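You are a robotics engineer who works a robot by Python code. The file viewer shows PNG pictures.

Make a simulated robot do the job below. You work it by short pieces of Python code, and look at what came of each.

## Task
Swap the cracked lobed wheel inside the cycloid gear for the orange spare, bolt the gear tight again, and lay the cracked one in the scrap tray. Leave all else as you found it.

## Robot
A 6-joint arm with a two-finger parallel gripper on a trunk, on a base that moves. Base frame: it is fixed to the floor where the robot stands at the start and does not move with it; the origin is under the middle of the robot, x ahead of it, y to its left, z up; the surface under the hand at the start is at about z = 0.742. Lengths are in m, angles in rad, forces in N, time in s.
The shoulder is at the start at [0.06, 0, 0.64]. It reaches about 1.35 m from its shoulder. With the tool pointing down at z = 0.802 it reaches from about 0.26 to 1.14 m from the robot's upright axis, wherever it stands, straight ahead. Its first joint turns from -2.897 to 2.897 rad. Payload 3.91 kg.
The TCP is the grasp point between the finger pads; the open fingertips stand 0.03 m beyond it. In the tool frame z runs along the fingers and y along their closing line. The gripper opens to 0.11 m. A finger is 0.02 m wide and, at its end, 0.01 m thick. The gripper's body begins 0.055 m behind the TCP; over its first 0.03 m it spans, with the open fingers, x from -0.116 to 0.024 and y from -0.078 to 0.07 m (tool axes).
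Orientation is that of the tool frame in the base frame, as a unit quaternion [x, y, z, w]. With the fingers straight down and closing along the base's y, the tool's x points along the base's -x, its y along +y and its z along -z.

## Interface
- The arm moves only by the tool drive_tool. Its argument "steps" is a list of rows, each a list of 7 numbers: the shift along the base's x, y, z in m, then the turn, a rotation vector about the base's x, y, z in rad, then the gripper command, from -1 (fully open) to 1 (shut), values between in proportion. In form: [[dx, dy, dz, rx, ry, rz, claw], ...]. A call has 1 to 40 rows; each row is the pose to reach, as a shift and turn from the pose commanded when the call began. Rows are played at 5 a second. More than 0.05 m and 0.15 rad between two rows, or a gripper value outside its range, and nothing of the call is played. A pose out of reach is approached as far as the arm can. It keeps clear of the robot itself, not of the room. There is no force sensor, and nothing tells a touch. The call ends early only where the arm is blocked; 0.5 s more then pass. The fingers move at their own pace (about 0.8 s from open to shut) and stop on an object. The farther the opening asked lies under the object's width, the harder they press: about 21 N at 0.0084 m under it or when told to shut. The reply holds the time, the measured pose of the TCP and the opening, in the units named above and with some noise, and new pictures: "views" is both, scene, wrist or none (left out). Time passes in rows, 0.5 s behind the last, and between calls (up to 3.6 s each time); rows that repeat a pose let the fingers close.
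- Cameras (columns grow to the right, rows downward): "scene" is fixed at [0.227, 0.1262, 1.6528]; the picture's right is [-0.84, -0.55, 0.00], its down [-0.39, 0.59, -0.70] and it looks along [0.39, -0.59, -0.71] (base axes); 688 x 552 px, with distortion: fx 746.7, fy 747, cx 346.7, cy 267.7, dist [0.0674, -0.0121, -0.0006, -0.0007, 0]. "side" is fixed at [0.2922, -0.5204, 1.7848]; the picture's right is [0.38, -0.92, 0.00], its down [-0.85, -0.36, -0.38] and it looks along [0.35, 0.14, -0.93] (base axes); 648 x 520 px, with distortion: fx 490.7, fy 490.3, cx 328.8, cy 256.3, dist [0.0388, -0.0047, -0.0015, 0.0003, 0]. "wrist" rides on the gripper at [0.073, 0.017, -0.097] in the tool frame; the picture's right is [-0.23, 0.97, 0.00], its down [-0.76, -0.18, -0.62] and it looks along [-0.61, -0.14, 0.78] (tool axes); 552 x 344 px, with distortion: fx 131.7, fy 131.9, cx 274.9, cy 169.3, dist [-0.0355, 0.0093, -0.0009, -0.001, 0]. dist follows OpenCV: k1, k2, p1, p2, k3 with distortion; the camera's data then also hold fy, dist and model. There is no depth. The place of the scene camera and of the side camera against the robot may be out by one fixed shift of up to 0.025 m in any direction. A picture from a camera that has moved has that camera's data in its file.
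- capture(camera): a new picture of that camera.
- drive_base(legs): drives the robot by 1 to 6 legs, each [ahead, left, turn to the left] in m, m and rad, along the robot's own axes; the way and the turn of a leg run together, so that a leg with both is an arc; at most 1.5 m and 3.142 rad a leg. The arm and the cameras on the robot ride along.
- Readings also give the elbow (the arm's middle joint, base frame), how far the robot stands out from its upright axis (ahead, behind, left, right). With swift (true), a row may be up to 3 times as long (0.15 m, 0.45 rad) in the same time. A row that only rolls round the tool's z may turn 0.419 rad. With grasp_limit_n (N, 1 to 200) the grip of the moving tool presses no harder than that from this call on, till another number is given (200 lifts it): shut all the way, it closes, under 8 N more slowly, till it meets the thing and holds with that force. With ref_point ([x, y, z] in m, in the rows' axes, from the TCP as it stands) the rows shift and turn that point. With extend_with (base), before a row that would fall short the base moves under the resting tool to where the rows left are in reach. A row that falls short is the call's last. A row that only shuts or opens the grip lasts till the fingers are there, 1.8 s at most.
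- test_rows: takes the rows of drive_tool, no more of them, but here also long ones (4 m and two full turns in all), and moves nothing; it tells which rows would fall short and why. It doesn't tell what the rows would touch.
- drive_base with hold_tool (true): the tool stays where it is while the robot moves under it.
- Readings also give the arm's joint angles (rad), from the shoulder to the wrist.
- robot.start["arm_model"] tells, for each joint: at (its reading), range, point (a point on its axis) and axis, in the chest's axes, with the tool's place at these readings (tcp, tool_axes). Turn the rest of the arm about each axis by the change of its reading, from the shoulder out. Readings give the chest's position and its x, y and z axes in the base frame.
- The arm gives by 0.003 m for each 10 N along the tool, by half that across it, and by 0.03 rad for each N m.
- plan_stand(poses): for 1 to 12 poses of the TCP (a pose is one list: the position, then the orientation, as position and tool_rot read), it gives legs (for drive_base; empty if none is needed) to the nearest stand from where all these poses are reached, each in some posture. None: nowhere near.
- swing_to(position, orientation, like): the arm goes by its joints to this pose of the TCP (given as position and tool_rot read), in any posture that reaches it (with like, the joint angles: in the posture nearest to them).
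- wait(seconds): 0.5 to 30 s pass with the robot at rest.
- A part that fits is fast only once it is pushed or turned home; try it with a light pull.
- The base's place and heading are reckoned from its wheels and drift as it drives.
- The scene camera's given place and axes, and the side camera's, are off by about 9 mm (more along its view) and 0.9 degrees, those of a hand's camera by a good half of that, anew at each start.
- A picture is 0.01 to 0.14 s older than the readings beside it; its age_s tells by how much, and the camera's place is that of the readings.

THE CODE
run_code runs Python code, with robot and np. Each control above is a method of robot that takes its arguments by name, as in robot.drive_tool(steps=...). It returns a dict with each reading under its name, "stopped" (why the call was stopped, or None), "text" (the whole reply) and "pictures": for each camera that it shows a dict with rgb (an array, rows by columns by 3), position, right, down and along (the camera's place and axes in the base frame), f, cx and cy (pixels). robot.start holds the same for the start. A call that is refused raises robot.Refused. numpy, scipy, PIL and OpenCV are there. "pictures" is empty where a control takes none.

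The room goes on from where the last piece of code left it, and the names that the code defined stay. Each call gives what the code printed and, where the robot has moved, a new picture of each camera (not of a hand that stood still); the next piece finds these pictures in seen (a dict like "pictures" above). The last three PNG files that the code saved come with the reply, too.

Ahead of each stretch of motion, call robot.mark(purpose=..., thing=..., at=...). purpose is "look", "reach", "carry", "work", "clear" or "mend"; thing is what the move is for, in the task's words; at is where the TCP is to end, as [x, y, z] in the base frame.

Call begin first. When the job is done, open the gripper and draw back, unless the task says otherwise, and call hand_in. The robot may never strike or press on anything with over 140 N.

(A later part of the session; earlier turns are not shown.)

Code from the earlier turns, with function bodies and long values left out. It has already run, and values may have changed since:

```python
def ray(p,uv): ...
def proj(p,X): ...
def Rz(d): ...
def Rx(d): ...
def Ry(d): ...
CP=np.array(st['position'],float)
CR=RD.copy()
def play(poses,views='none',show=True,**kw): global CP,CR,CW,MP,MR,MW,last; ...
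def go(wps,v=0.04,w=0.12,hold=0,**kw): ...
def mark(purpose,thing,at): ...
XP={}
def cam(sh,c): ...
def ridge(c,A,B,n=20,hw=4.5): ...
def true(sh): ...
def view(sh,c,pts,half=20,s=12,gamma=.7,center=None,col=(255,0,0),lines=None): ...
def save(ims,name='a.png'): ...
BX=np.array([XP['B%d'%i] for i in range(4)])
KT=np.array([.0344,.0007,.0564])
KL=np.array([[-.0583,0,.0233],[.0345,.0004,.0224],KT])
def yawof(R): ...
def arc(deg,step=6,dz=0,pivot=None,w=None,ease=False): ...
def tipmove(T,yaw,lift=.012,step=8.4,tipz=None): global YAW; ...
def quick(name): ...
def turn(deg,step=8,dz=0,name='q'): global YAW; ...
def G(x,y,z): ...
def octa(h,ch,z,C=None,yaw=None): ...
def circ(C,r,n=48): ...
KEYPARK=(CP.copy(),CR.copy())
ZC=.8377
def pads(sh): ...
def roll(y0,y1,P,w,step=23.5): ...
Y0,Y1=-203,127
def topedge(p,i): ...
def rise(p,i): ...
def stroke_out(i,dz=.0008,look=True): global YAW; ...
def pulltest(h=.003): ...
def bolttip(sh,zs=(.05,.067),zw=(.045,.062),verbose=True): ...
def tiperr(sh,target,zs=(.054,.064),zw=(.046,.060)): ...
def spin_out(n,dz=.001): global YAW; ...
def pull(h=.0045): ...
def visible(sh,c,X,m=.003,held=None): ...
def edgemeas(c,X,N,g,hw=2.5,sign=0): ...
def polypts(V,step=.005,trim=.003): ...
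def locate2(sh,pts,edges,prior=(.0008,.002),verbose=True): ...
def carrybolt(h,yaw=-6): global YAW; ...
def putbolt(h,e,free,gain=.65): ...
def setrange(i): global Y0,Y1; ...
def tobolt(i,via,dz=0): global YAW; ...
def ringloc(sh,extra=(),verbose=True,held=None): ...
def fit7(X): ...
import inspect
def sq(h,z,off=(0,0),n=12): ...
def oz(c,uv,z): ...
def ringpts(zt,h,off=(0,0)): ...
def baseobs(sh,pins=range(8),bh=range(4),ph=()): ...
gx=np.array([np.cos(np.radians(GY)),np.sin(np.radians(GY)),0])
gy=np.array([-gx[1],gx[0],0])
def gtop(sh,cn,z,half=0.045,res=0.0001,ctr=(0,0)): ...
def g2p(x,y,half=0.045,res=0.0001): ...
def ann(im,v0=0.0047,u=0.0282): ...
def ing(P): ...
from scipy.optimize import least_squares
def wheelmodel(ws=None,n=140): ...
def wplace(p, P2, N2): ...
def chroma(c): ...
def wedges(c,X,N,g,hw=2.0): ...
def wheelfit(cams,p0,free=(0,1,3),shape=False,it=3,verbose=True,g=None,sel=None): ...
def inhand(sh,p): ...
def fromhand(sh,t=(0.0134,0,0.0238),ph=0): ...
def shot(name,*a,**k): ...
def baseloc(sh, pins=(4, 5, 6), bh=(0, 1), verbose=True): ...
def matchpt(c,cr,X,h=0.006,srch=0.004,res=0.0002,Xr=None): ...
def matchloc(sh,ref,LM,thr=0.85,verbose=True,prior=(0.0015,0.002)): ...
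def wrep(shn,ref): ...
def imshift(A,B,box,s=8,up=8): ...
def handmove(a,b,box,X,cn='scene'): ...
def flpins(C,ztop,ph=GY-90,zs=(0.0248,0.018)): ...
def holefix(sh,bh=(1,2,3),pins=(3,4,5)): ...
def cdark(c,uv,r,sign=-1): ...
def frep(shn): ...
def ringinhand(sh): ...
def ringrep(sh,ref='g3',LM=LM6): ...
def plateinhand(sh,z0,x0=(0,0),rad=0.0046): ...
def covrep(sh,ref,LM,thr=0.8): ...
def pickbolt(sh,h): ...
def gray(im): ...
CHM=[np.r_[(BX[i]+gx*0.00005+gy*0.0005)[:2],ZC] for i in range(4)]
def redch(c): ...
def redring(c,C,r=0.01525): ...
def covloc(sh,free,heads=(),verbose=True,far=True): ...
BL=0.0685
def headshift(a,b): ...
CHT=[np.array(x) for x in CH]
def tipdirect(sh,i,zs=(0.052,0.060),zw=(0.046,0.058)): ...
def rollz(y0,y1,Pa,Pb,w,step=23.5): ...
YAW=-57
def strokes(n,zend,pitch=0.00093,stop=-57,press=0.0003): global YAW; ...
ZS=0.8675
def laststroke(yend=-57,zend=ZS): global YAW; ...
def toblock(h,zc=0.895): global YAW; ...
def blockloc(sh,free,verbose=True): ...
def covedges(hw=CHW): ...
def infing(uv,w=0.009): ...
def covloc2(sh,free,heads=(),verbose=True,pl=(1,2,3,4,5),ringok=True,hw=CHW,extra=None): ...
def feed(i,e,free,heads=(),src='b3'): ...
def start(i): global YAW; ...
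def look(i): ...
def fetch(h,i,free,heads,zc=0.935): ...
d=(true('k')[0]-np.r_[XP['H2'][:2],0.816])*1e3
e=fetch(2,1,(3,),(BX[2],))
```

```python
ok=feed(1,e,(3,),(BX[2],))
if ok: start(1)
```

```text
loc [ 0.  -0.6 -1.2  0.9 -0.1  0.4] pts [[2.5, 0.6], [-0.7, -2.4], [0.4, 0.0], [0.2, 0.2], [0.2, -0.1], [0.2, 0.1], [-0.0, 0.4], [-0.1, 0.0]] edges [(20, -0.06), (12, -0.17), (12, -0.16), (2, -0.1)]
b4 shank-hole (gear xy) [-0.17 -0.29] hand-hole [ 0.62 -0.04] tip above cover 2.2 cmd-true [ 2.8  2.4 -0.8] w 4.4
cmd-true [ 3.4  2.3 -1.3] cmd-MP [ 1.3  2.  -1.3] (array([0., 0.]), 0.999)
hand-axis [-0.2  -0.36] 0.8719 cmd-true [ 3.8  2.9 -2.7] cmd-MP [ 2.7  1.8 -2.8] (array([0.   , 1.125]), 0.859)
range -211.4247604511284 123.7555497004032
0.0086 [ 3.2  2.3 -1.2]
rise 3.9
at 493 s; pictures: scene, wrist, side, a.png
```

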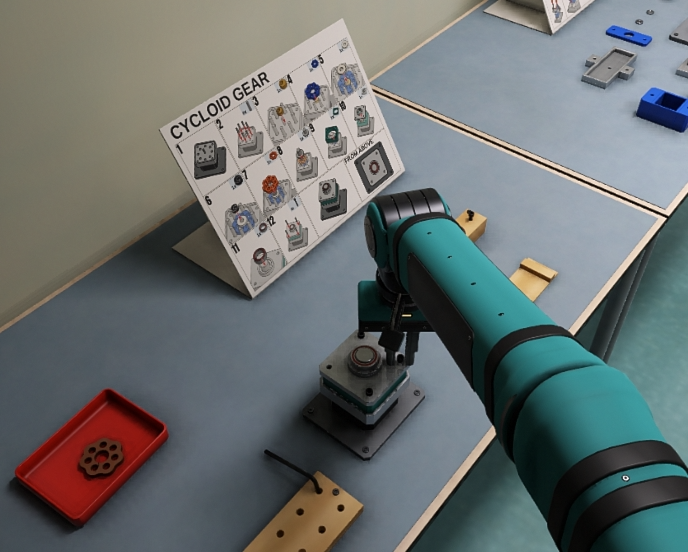

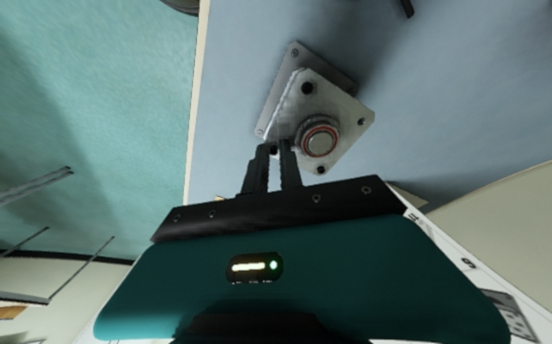

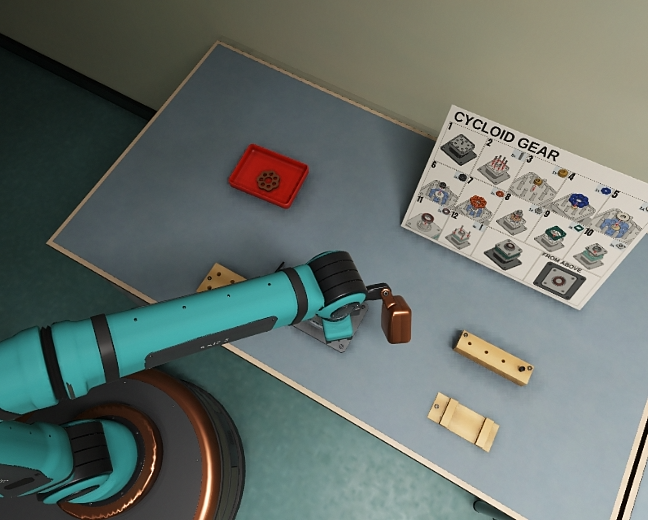

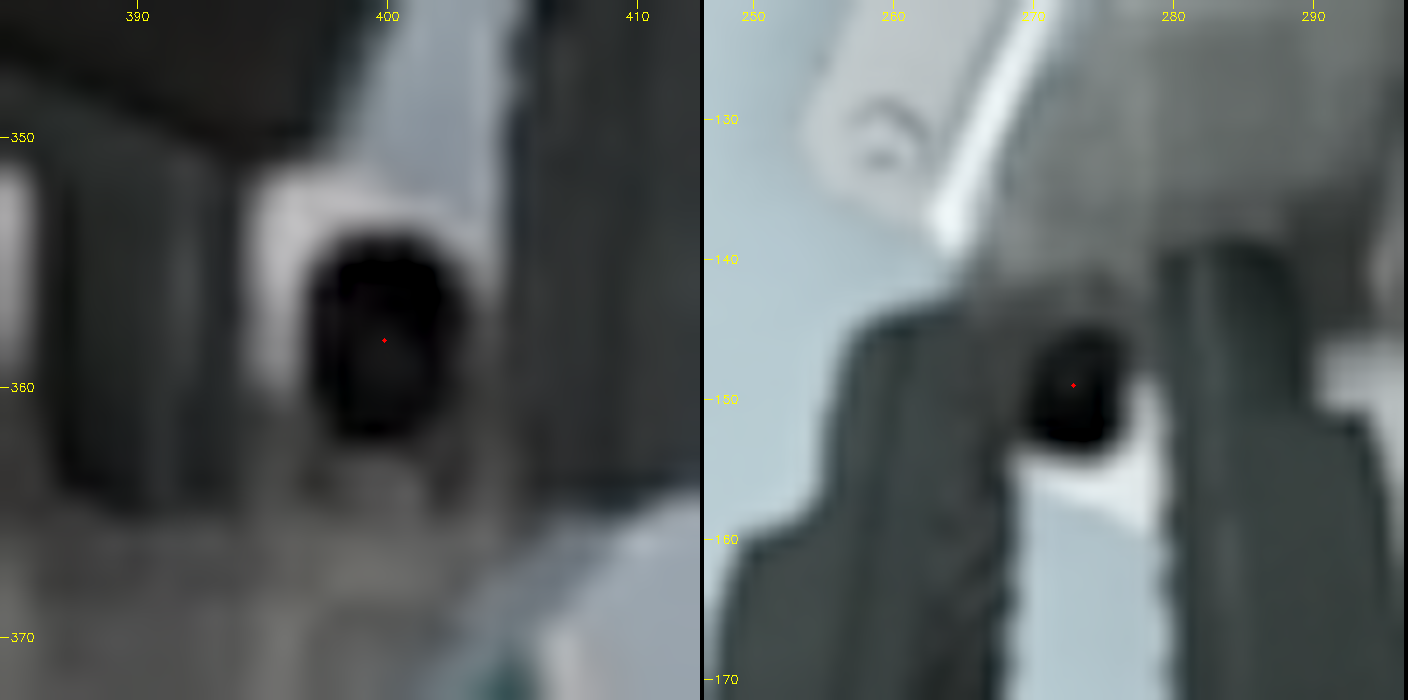

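```python
def rundown(i,r0):
    strokes(1,ZS+0.0004,stop=None,press=0.0008); strokes(1,ZS)
    r=look(i)
    if r is None or not (1.2<r0-r<2.5): print('check'); return r
    left=r-0.15
    if left>1.62: strokes(2,ZS)
    else: strokes(1,ZS,stop=None); laststroke()
    return look(i)
r=rundown(1,3.9)
```

```text
stroke w 0.0092 yaw lag -0.15 cmd-MP [ 2.8  1.  -1.1]
stroke w 0.0086 yaw lag -0.15 cmd-MP [ 3.9  2.  -2. ]
rise 1.95
stroke w 0.0088 yaw lag -0.01 cmd-MP [ 2.1  0.9 -0.6]
stroke w 0.0087 yaw lag -0.01 cmd-MP [ 1.9  0.8 -0.4]
rise 20.05
at 527 s; pictures: scene, wrist, side, a.png
```

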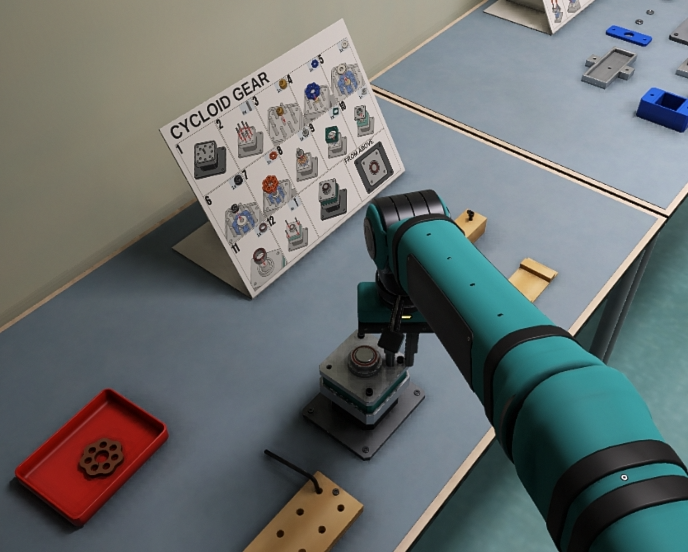

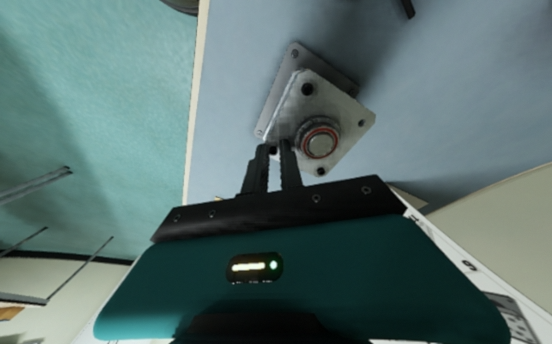

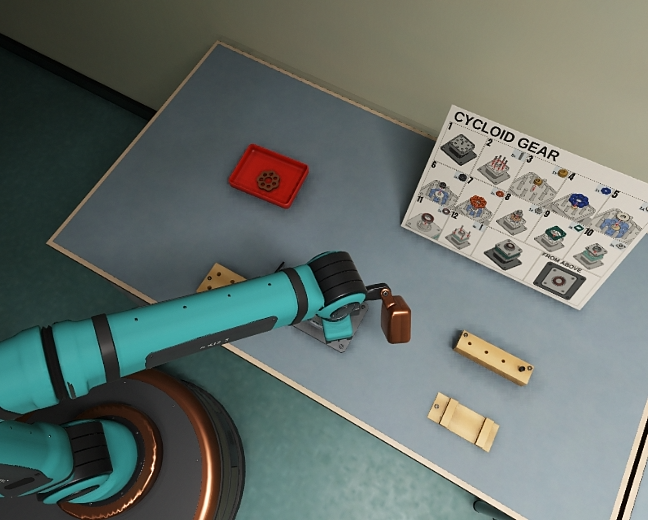

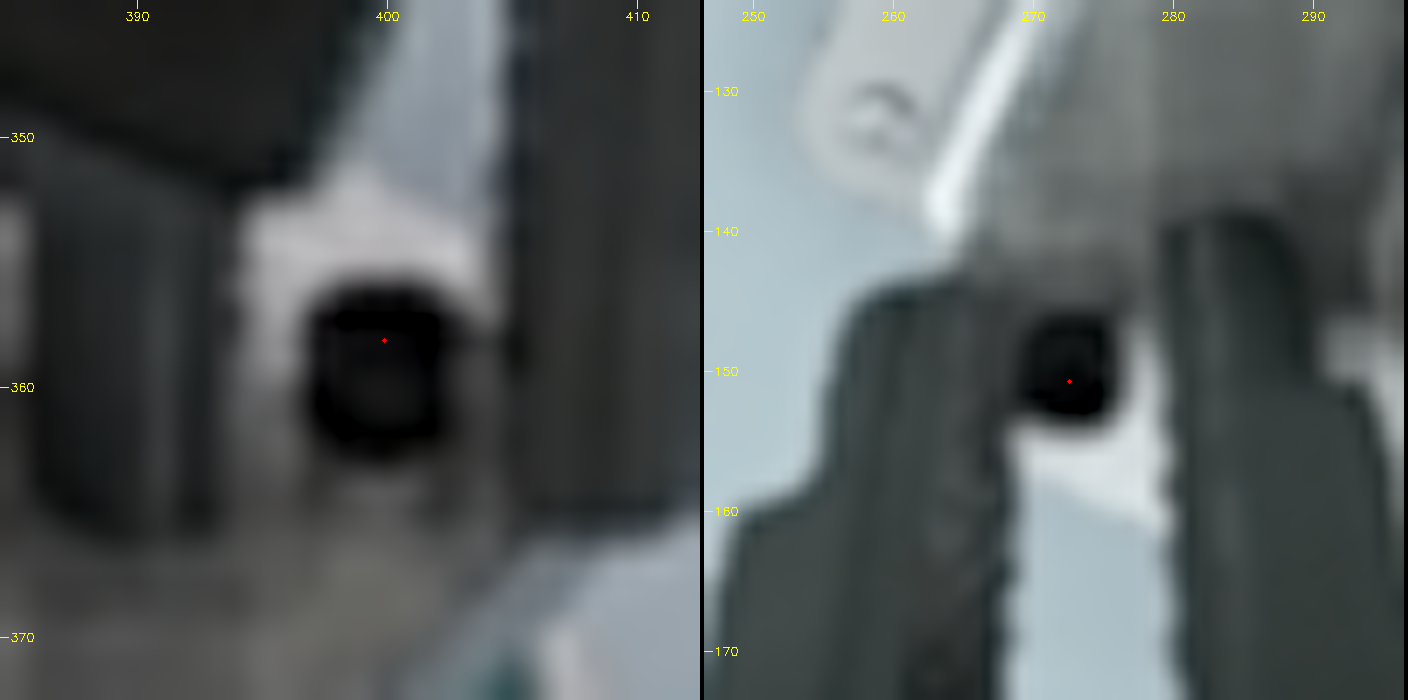

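```python
toblock(3,0.895)
d=(true('k')[0]-np.r_[XP['H3'][:2],0.816])*1e3
shot('kk',4,('scene',)); print('rise',[rise(cam('kk','scene'),i) for i in (0,1,2)])
assert np.abs(d[:2]).max()<2.4
e=fetch(3,3,(),(BX[1],BX[2],BX[0]))
```

```text
t 530.3 pos [ 0.5781 -0.7922  0.8266] err mm [-1.3 -1.   0.7] rot mrad [-2.  4.  3.] w 0.0178 q [0.991, 0.648, 0.0, 1.094, -0.003, 1.396, -0.887]
locate [-0.2 -0.2  0.1  0.  -0.   0.6] n 3 [54] rms 0.51
[ 0.1 -0.6 10.5]
rise [np.float64(-0.11), np.float64(0.11), np.float64(0.0)]
t 532.1 pos [ 0.5766 -0.7919  0.8178] err mm [-2.7 -1.2  2.4] rot mrad [ 6. -0.  3.] w 0.0087 q [0.995, 0.649, 0.0, 1.11, 0.005, 1.381, -0.892]
t 536.4 pos [ 0.5791 -0.3604  0.9106] err mm [-2.   0.4  1.3] rot mrad [2. 4. 1.] w 0.0086 q [0.609, 0.075, 0.0, 1.78, 0.002, 1.285, -0.504]
loc [ 0.1  1.8  0.2  2.7  0.1 -0.3] pts [[0.2, -0.1], [-0.0, 0.1], [0.8, 0.5], [0.5, -0.1], [0.6, -0.0], [-0.1, 0.2], [0.7, 0.4], [1.1, 0.9]] edges [(20, 0.13), (10, 0.07), (20, -0.28), (20, -0.1)]
b3 shank-hole (gear xy) [1.25 0.91] hand-hole [0.14 0.62] tip above cover 4.2 cmd-true [ 3.2  0.9 -1.1] w 4.5
at 536 s; pictures: scene, wrist, side, a.png
```

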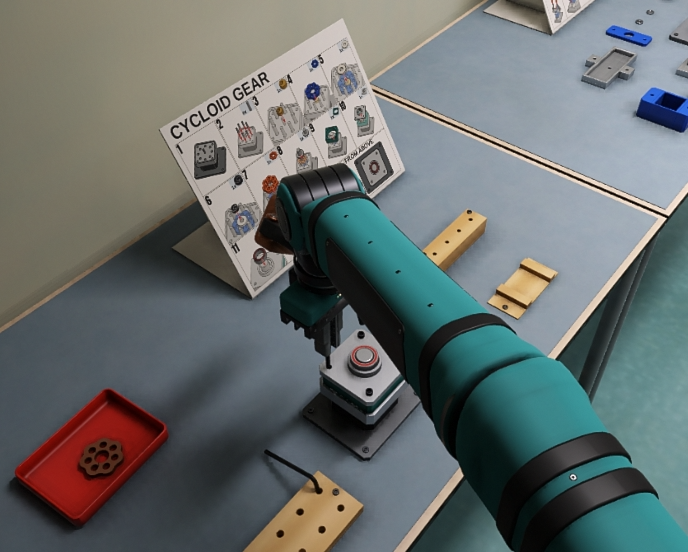

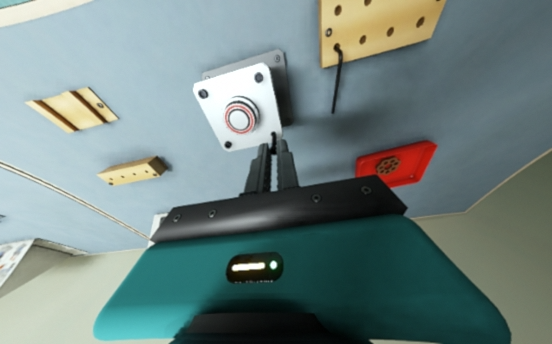

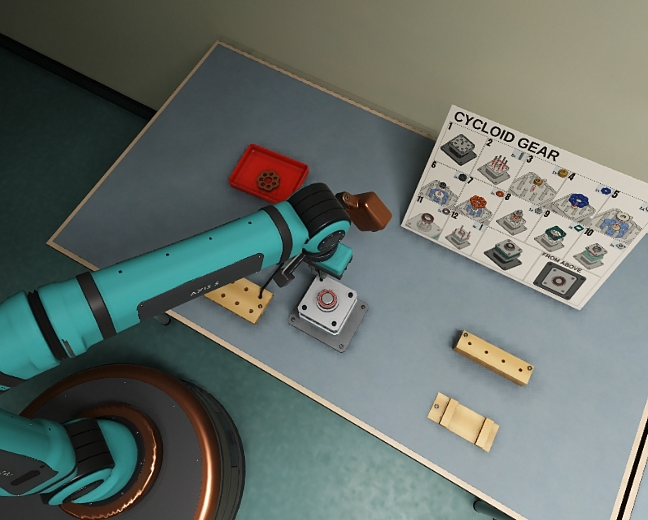

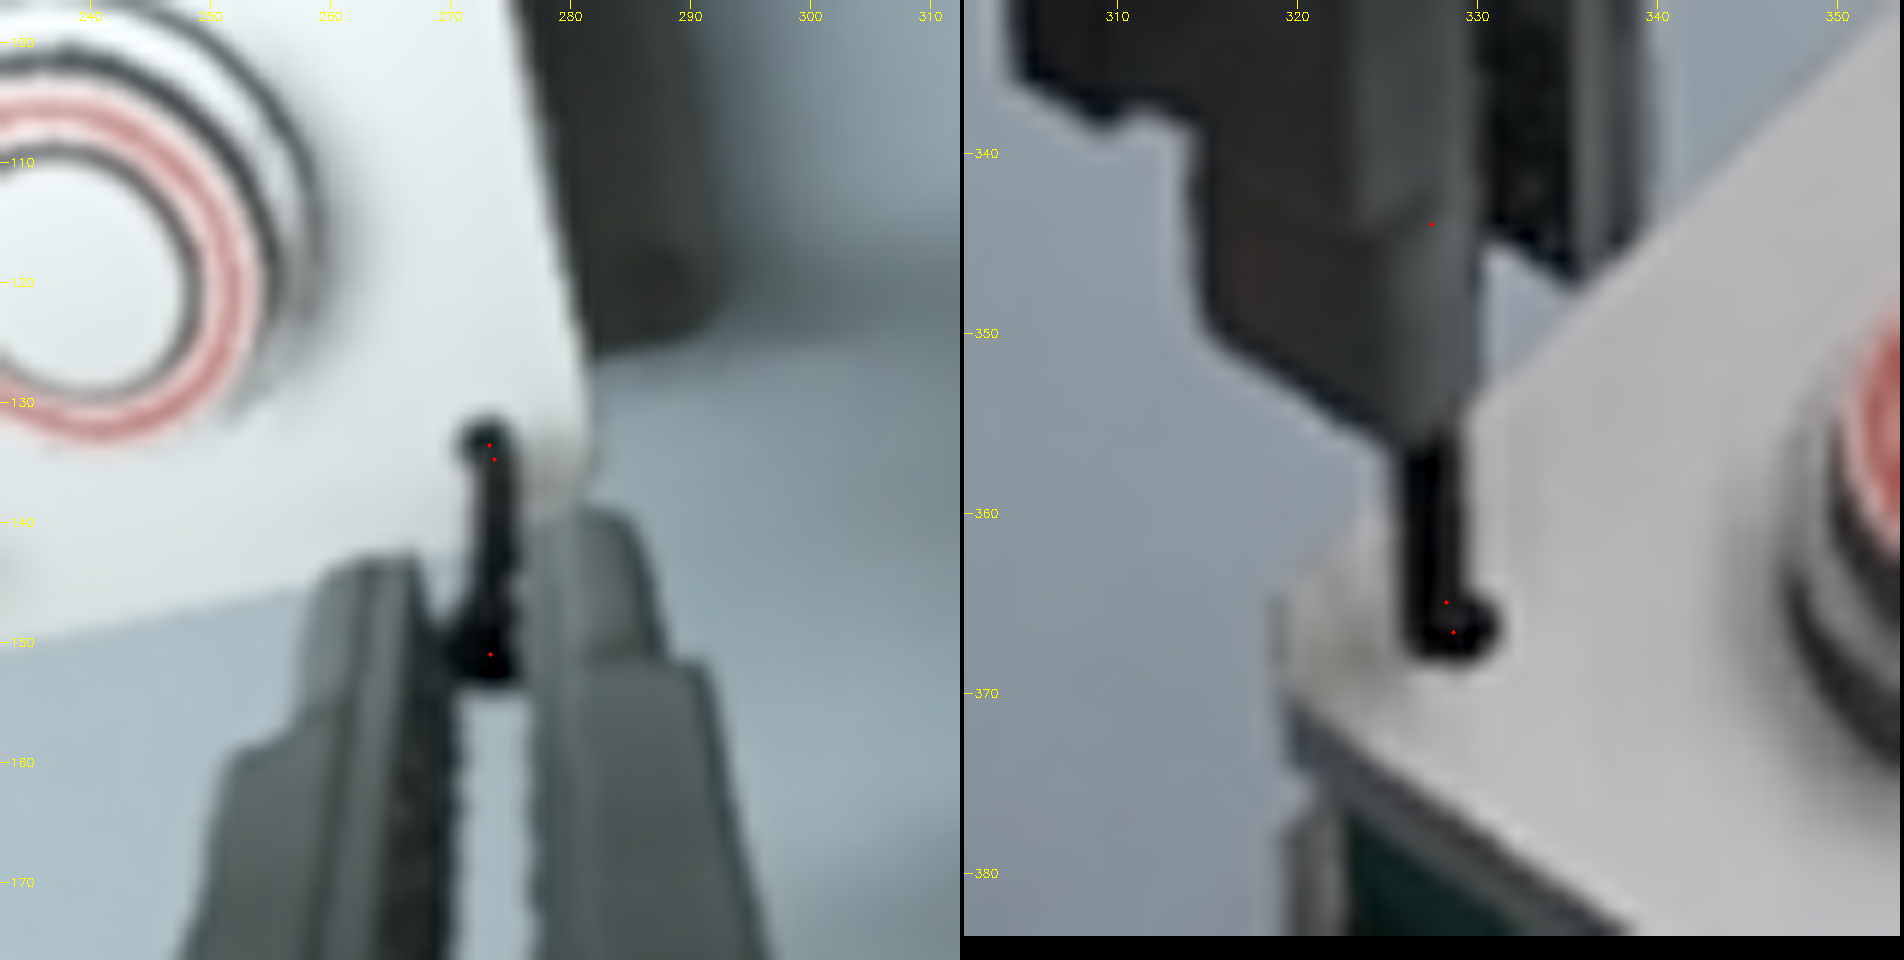

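```python
BL=0.0702
def feed(i,e,free,heads=(),src='b3',zend=0.8692):
    P,R=true(src); gap=P[2]-BL-ZC
    for k in range(2):
        if np.hypot(*e)<(0.00055 if k==0 else 0.0007): break
        P1=CP-0.7*(gx*e[0]+gy*e[1])+np.array([0,0,-max(gap-.002,0)])
        go([(P1,CR,0.0)],v=0.002,show=False)
        shot('b4',6,('wrist','scene')); covloc2('b4',free,heads,verbose=False); e=tipdirect('b4',i); src='b4'
        P,R=true(src); gap=P[2]-BL-ZC
    if np.hypot(*e)>0.0007: print('still off'); return False
    P1=CP-0.5*(gx*e[0]+gy*e[1])
    go([(P1+np.array([0,0,-min(gap,.003)]),CR,0.0,0.003),(P1+np.array([0,0,-gap-.004]),CR,0.0,0.003)],show=False)
    shot('b5',4,('wrist','scene')); covloc2('b5',free,heads,verbose=False); P,R=true('b5')
    hs=headshift(src,'b5'); print('cmd-true',np.round((CP-P)*1e3,1),'cmd-MP',np.round((CP-MP)*1e3,1),hs)
    if np.abs(hs[0]).max()>0.4 or (CP-MP)[2]<-0.0033: print('caught?'); return False
    hd=(P+R@np.array([0,0,.027]))-(BX[i]+gy*0.0001); P1=CP.copy(); P1[:2]-=0.6*hd[:2]; P1[2]=zend
    go([(P1+np.array([0,0,.006]),CR,0.0,0.008),(P1,CR,0.0,0.003)],show=False)
    shot('b6',5,('wrist','scene')); covloc2('b6',free,heads,verbose=False); P,R=true('b6')
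    print('hand-axis',np.round(ing(P+R@np.array([0,0,.027]))*1e3-ing(BX[i])*1e3,2)[:2],round(P[2],4),'cmd-true',np.round((CP-P)*1e3,1),'cmd-MP',np.round((CP-MP)*1e3,1),headshift('b5','b6'))
    return P[2]<zend+0.0053
ok=feed(3,e,(),(BX[1],BX[2],BX[0]),zend=0.8702)
if ok: r=start(3)
```

```text
b4 shank-hole (gear xy) [ 0.5  -0.53] hand-hole [-0.58 -0.84] tip above cover 2.1 cmd-true [ 3.2  1.7 -1.3] w 4.1
b4 shank-hole (gear xy) [ 0.37 -0.57] hand-hole [-0.75 -0.85] tip above cover 2.3 cmd-true [ 3.1  2.1 -1.5] w 4.2
cmd-true [ 4.3  2.1 -1.6] cmd-MP [ 1.9  0.8 -2.1] (array([0., 0.]), 0.996)
hand-axis [-1.05 -0.44] 0.873 cmd-true [ 4.5  2.4 -2.8] cmd-MP [ 3.2  1.5 -2.5] (array([0., 1.]), 0.879)
range -202.85711100457442 132.32319914695717
0.0086 [ 2.6  1.7 -2.5]
rise 3.7
at 545 s; pictures: scene, wrist, side, a.png
```

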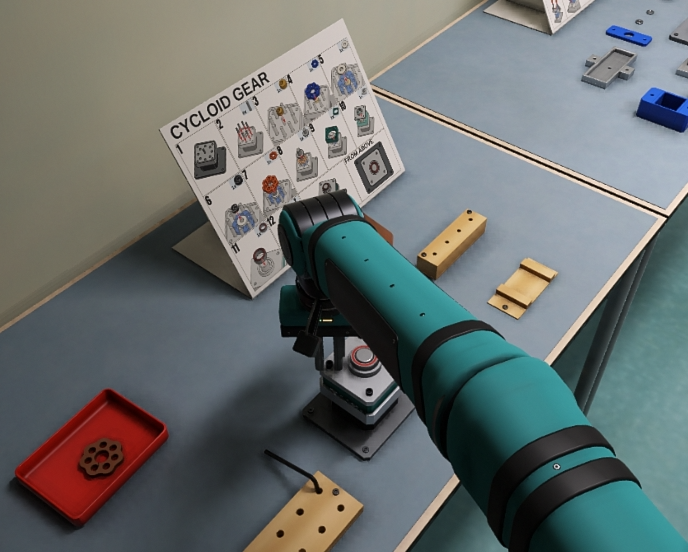

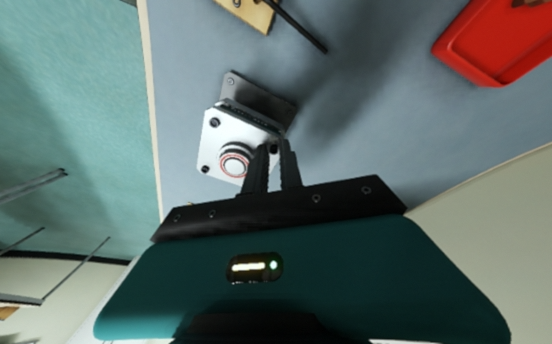

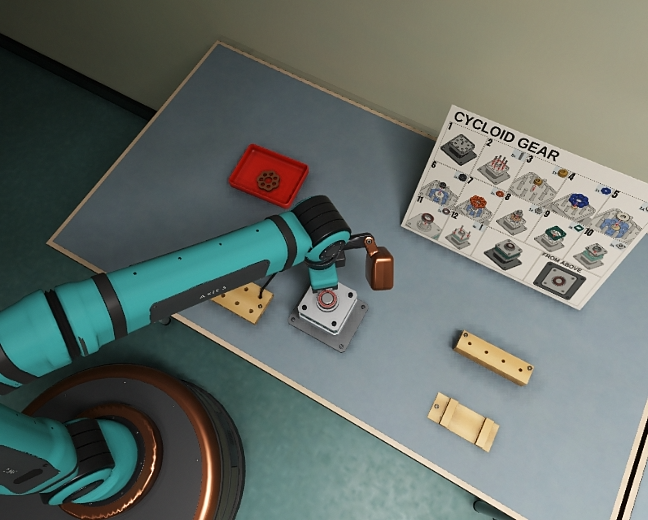

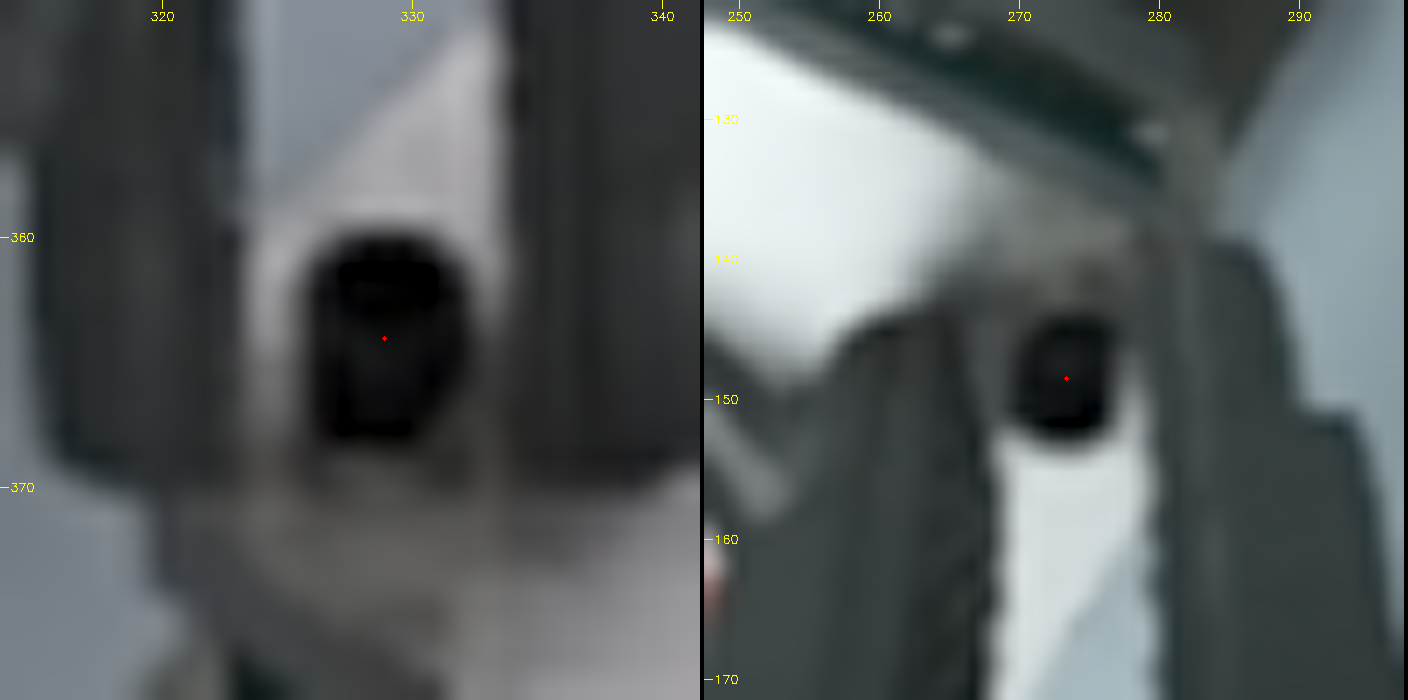

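```python
Pa=CP.copy(); Pb=CP+gx*0.0005+gy*0.0002; Pb[2]=ZS+0.0021
play(rollz(YAW,Y1,Pa,Pb,0.014),show=False); YAW=Y1
r=rundown(3,3.7)
```

```text
stroke w 0.0089 yaw lag -0.1 cmd-MP [ 3.3  1.2 -2.7]
stroke w 0.0086 yaw lag -0.1 cmd-MP [ 2.   1.3 -1.5]
rise 1.85
stroke w 0.0086 yaw lag -0.32 cmd-MP [ 3.8  2.7 -1.3]
stroke w 0.0085 yaw lag -0.32 cmd-MP [ 2.9  0.7 -1.3]
rise 0.22
at 579 s; pictures: scene, wrist, side, a.png
```

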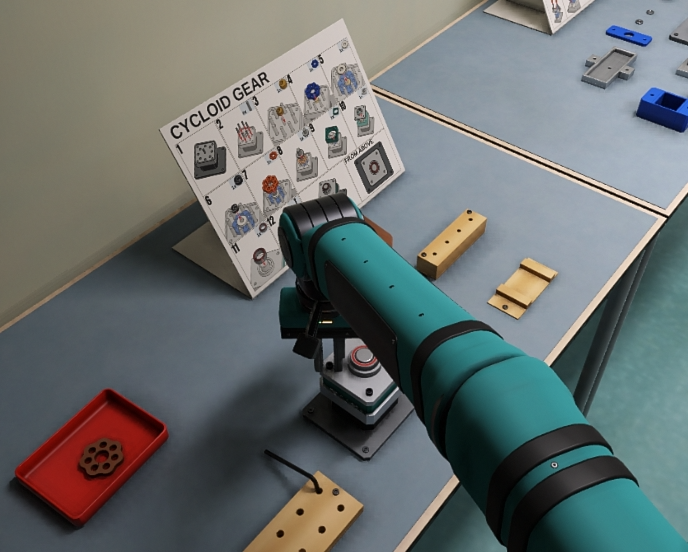

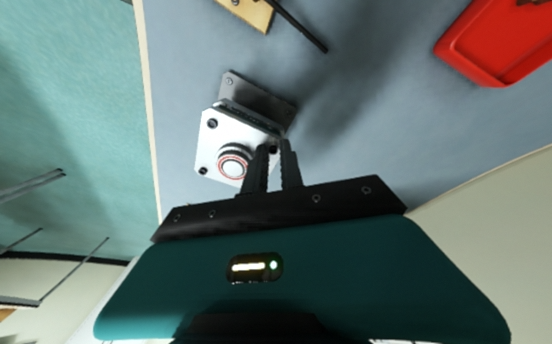

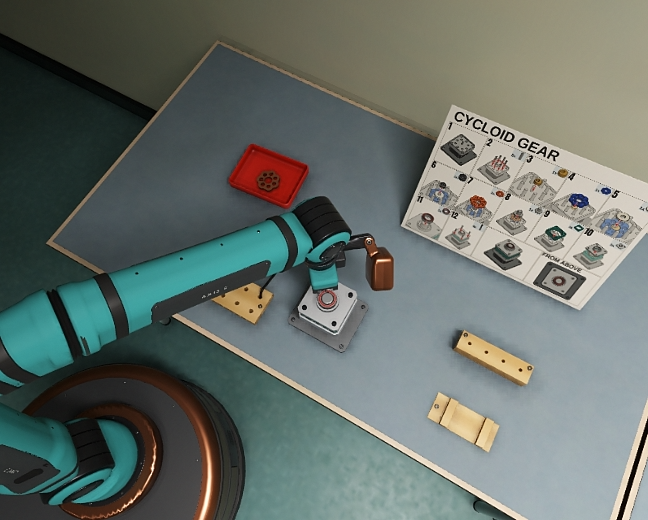

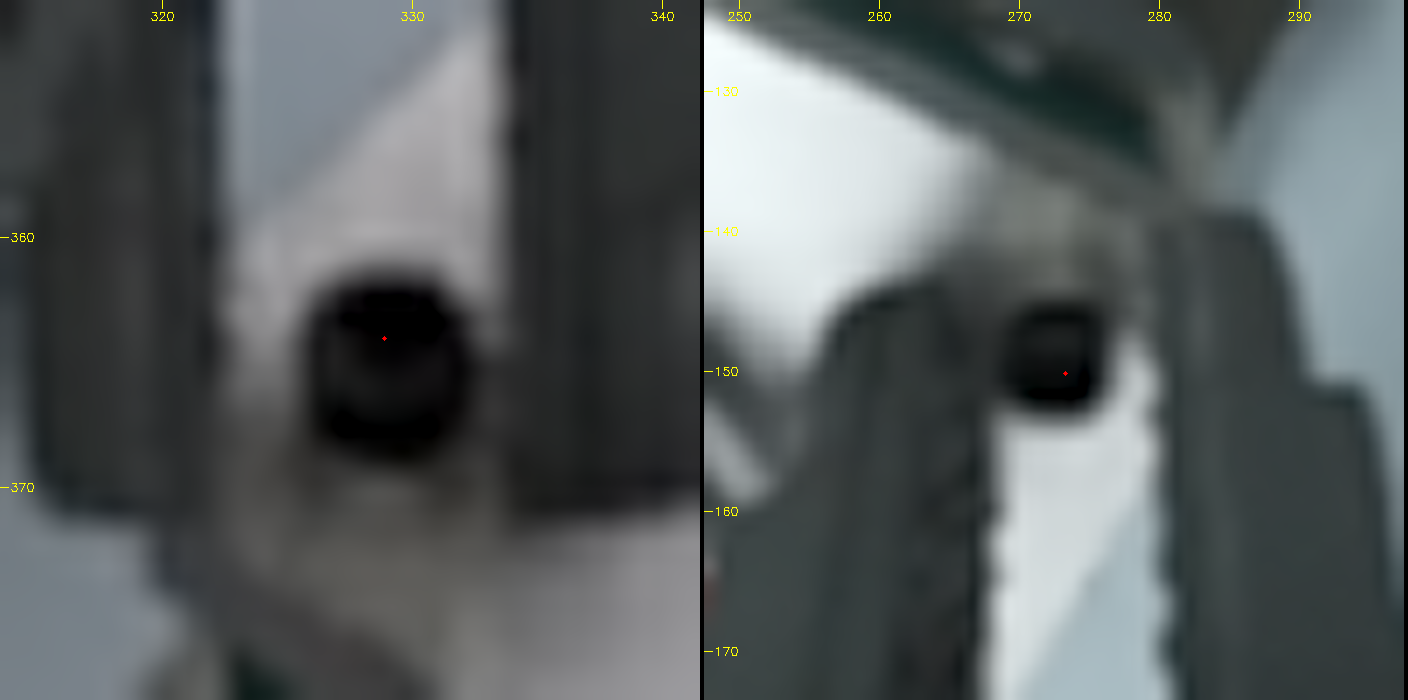

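```python
print(KEYPARK,KT,KL)
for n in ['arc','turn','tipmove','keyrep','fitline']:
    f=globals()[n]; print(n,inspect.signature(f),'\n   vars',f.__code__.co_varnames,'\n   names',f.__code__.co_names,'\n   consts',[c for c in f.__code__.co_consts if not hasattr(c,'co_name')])
shot('y0',6)
P,R=true('s34'); KLw=np.array([P+R@k for k in KL]); print(KLw)
ctr=np.array([0.55,-0.246,0.785])
save([view('y0','scene',list(KLw),half=42,s=10,center=ctr),view('kk','scene',list(KLw),half=42,s=10,center=ctr)])
save([view('b3','side',list(KLw),half=30,s=14,center=ctr),view('b3','wrist',list(KLw),half=50,s=8,center=ctr)],'b.png')
save([view(n,'wrist',[true(n)[0]+true(n)[1]@k for k in KL],half=55,s=6,center=true(n)[0]-[0,0,.03]) for n in ['s33','s34','s35']],'c.png')
```

```text
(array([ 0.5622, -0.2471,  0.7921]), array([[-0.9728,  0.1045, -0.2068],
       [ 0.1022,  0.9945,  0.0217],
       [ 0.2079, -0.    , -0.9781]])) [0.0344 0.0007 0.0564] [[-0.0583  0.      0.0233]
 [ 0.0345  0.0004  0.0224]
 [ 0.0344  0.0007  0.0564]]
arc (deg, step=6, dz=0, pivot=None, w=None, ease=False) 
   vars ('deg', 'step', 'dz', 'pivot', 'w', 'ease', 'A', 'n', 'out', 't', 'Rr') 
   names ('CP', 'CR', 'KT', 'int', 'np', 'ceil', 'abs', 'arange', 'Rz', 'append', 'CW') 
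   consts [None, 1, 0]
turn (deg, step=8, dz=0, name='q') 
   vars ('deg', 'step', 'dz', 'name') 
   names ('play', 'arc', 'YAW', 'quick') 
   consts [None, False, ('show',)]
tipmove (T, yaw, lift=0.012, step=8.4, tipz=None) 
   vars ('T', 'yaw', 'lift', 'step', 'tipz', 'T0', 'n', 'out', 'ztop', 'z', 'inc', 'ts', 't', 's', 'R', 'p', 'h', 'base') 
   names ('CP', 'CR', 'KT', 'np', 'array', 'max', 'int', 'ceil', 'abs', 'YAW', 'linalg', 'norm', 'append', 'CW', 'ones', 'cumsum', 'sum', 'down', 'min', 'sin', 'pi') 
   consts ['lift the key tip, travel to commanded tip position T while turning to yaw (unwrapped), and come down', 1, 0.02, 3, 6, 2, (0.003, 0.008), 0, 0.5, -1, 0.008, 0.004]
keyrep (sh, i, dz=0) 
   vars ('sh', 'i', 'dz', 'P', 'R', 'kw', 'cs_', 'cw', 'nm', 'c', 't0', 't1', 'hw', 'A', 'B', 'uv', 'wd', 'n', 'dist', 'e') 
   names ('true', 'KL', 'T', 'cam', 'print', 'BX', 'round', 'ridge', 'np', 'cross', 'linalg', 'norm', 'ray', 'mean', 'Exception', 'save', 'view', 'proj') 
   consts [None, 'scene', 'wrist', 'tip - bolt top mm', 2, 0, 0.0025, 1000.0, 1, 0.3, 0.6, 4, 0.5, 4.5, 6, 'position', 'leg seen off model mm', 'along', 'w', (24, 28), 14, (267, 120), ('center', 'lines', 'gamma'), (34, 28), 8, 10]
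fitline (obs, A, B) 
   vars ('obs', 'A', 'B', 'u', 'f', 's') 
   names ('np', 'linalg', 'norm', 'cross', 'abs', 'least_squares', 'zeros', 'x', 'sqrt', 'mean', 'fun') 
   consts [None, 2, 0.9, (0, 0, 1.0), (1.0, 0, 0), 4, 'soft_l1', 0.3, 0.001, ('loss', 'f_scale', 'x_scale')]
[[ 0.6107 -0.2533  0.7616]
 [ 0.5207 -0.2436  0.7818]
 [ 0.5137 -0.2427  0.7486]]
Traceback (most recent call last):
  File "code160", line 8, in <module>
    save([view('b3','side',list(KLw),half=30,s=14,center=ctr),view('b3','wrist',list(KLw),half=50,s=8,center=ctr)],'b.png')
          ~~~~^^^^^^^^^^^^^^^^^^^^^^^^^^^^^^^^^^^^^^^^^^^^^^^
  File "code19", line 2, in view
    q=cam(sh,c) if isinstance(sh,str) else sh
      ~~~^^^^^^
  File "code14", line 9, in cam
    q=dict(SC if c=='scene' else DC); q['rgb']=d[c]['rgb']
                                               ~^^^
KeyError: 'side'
at 579 s; pictures: a.png
```

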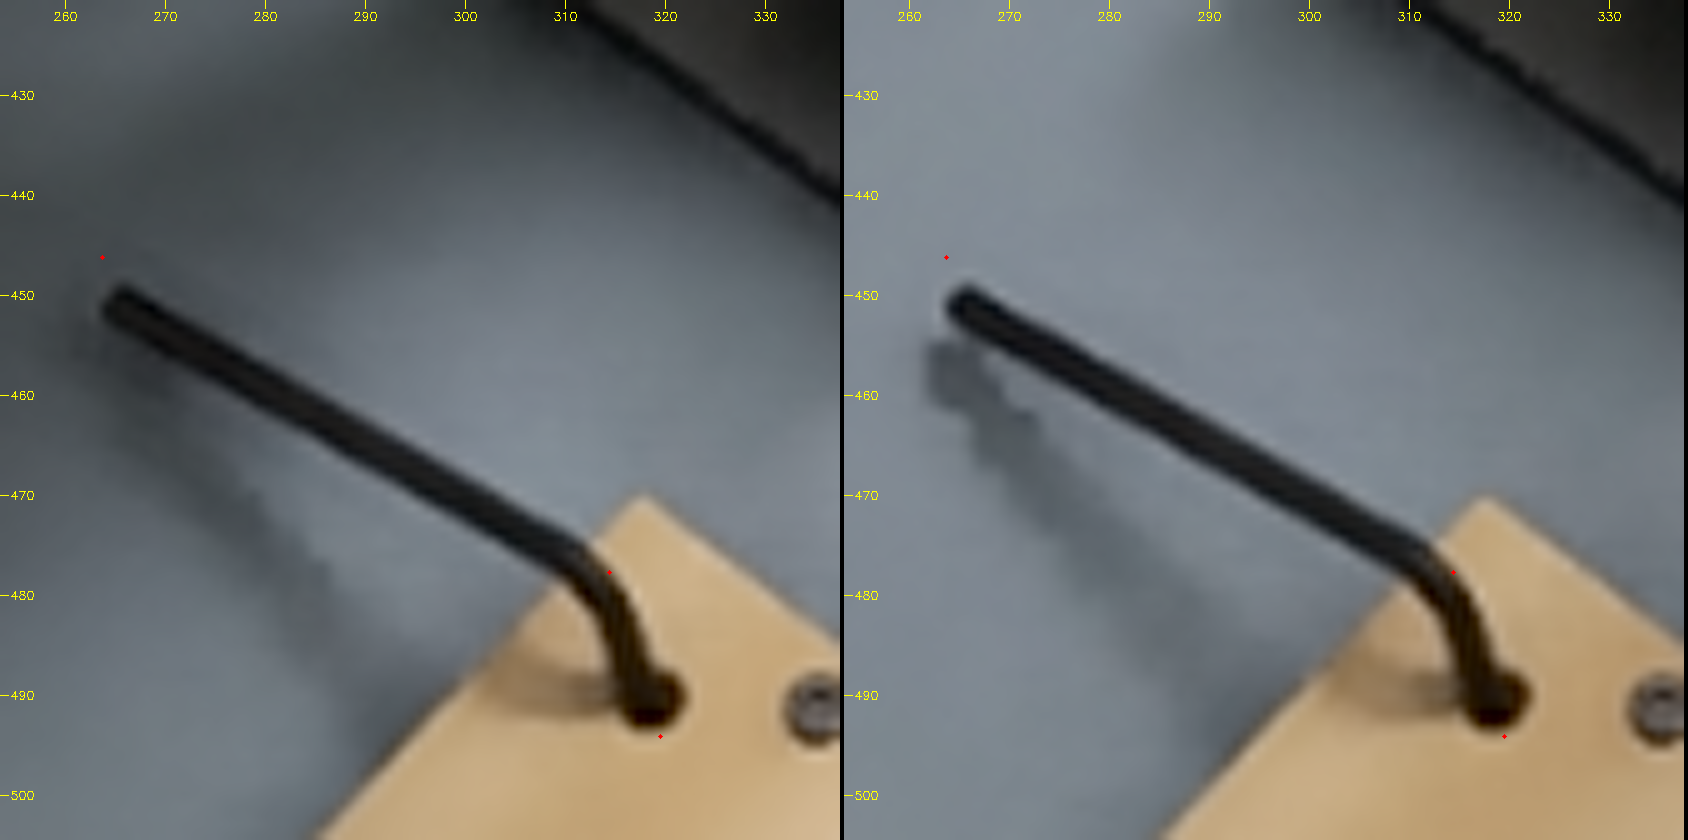

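```python
views=[('kk','scene'),('w4','side'),('b3','wrist'),('i6','wrist'),('h4','wrist'),('g5','wrist'),('y0','wrist')]
covloc2('y0',(),[BX[0],BX[1],BX[2]])
def keypts(x):
    # x: corner xyz, yaw, pitch (long arm down positive), roll
    Rk=Rz(np.degrees(x[3]))@Ry(np.degrees(x[4]))@Rx(np.degrees(x[5]))
    return x[:3],Rk[:,0],-Rk[:,2],Rk
xk=np.array([0.522,-0.2432,0.7785,np.radians(-6),np.radians(17),0])
for it in range(4):
    Cn,a,b,Rk=keypts(xk); ob=[]
    for sh,cn in views:
        c=cam(sh,cn)
        for d_,s0_,s1_,n in [(a,.022,.086,12),(b,.010,.017,3)]:
            if d_ is b and cn=='side': continue
            try:
                uv,w_=ridge(c,Cn+d_*s0_,Cn+d_*s1_,n,6 if it==0 else 4.5)
                ob.append((c,uv,d_ is a,sh,w_))
            except Exception as ee: pass
    def f(x):
        Cn,a,b,Rk=keypts(x); r=[]
        for c,uv,isa,_,_ in ob:
            d_=a if isa else b
            p0,p1=np.reshape(proj(c,np.array([Cn+d_*(.022 if isa else .008),Cn+d_*(.086 if isa else .019)])),(2,2))
            # distance of rays from the 3D line, in mm
            for q in uv:
                rr=np.ravel(ray(c,q)); n=np.cross(rr,d_); n/=np.linalg.norm(n); r.append((Cn-c['position'])@n*1e3)
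        return np.array(r)
    s=least_squares(f,xk,loss='soft_l1',f_scale=.3,x_scale=[1e-3]*3+[.02]*3); xk=s.x
print(np.round(xk[:3],4),np.round(np.degrees(xk[3:]),1),np.median(np.abs(s.fun)))
k=0
for c,uv,isa,sh,w_ in ob: print(sh,isa,np.round(s.fun[k:k+len(uv)].mean(),2),round(float(w_),1)); k+=len(uv)
Cn,a,b,Rk=keypts(xk); KW=[Cn+a*.0928,Cn,Cn+b*.0335]; print(np.round(KW,4))
ln=[Cn+a*t for t in np.linspace(0,.0928,9)]+[Cn+b*t for t in np.linspace(0,.0335,5)]
save([view('kk','scene',ln,half=36,s=9,center=ctr),view('w4','side',ln,half=27,s=12,center=ctr),view('h4','wrist',ln,half=54,s=6,center=ctr)])
save([view(n,'wrist',[true(n)[0]+true(n)[1]@k for k in KL],half=55,s=6,center=true(n)[0]-[0,0,.03]) for n in ['s33','s34','s35']],'c.png')
```

```text
loc [ 0.3 -0.6 -1.7  0.7  0.4  0.2] pts [[0.8, 0.1], [0.5, -0.4], [1.8, -0.3]] edges [(20, 0.15), (16, -0.12), (11, -0.11)]
[ 0.5233 -0.2441  0.7791] [-6.3 18.8  1.7] 0.2784158595788369
kk True 0.07 4.6
kk False -0.02 4.6
w4 True 0.42 2.9
b3 True 0.02 4.1
b3 False 0.3 5.0
i6 True 0.53 5.1
i6 False -0.13 6.0
h4 True -0.12 5.3
h4 False 0.04 6.5
g5 True -0.22 4.9
g5 False 0.28 5.8
y0 True -0.67 6.3
y0 False -1.88 5.9
[[ 0.6106 -0.2538  0.7492]
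 [ 0.5233 -0.2441  0.7791]
 [ 0.5127 -0.2419  0.7474]]
at 579 s; pictures: a.png, c.png
```

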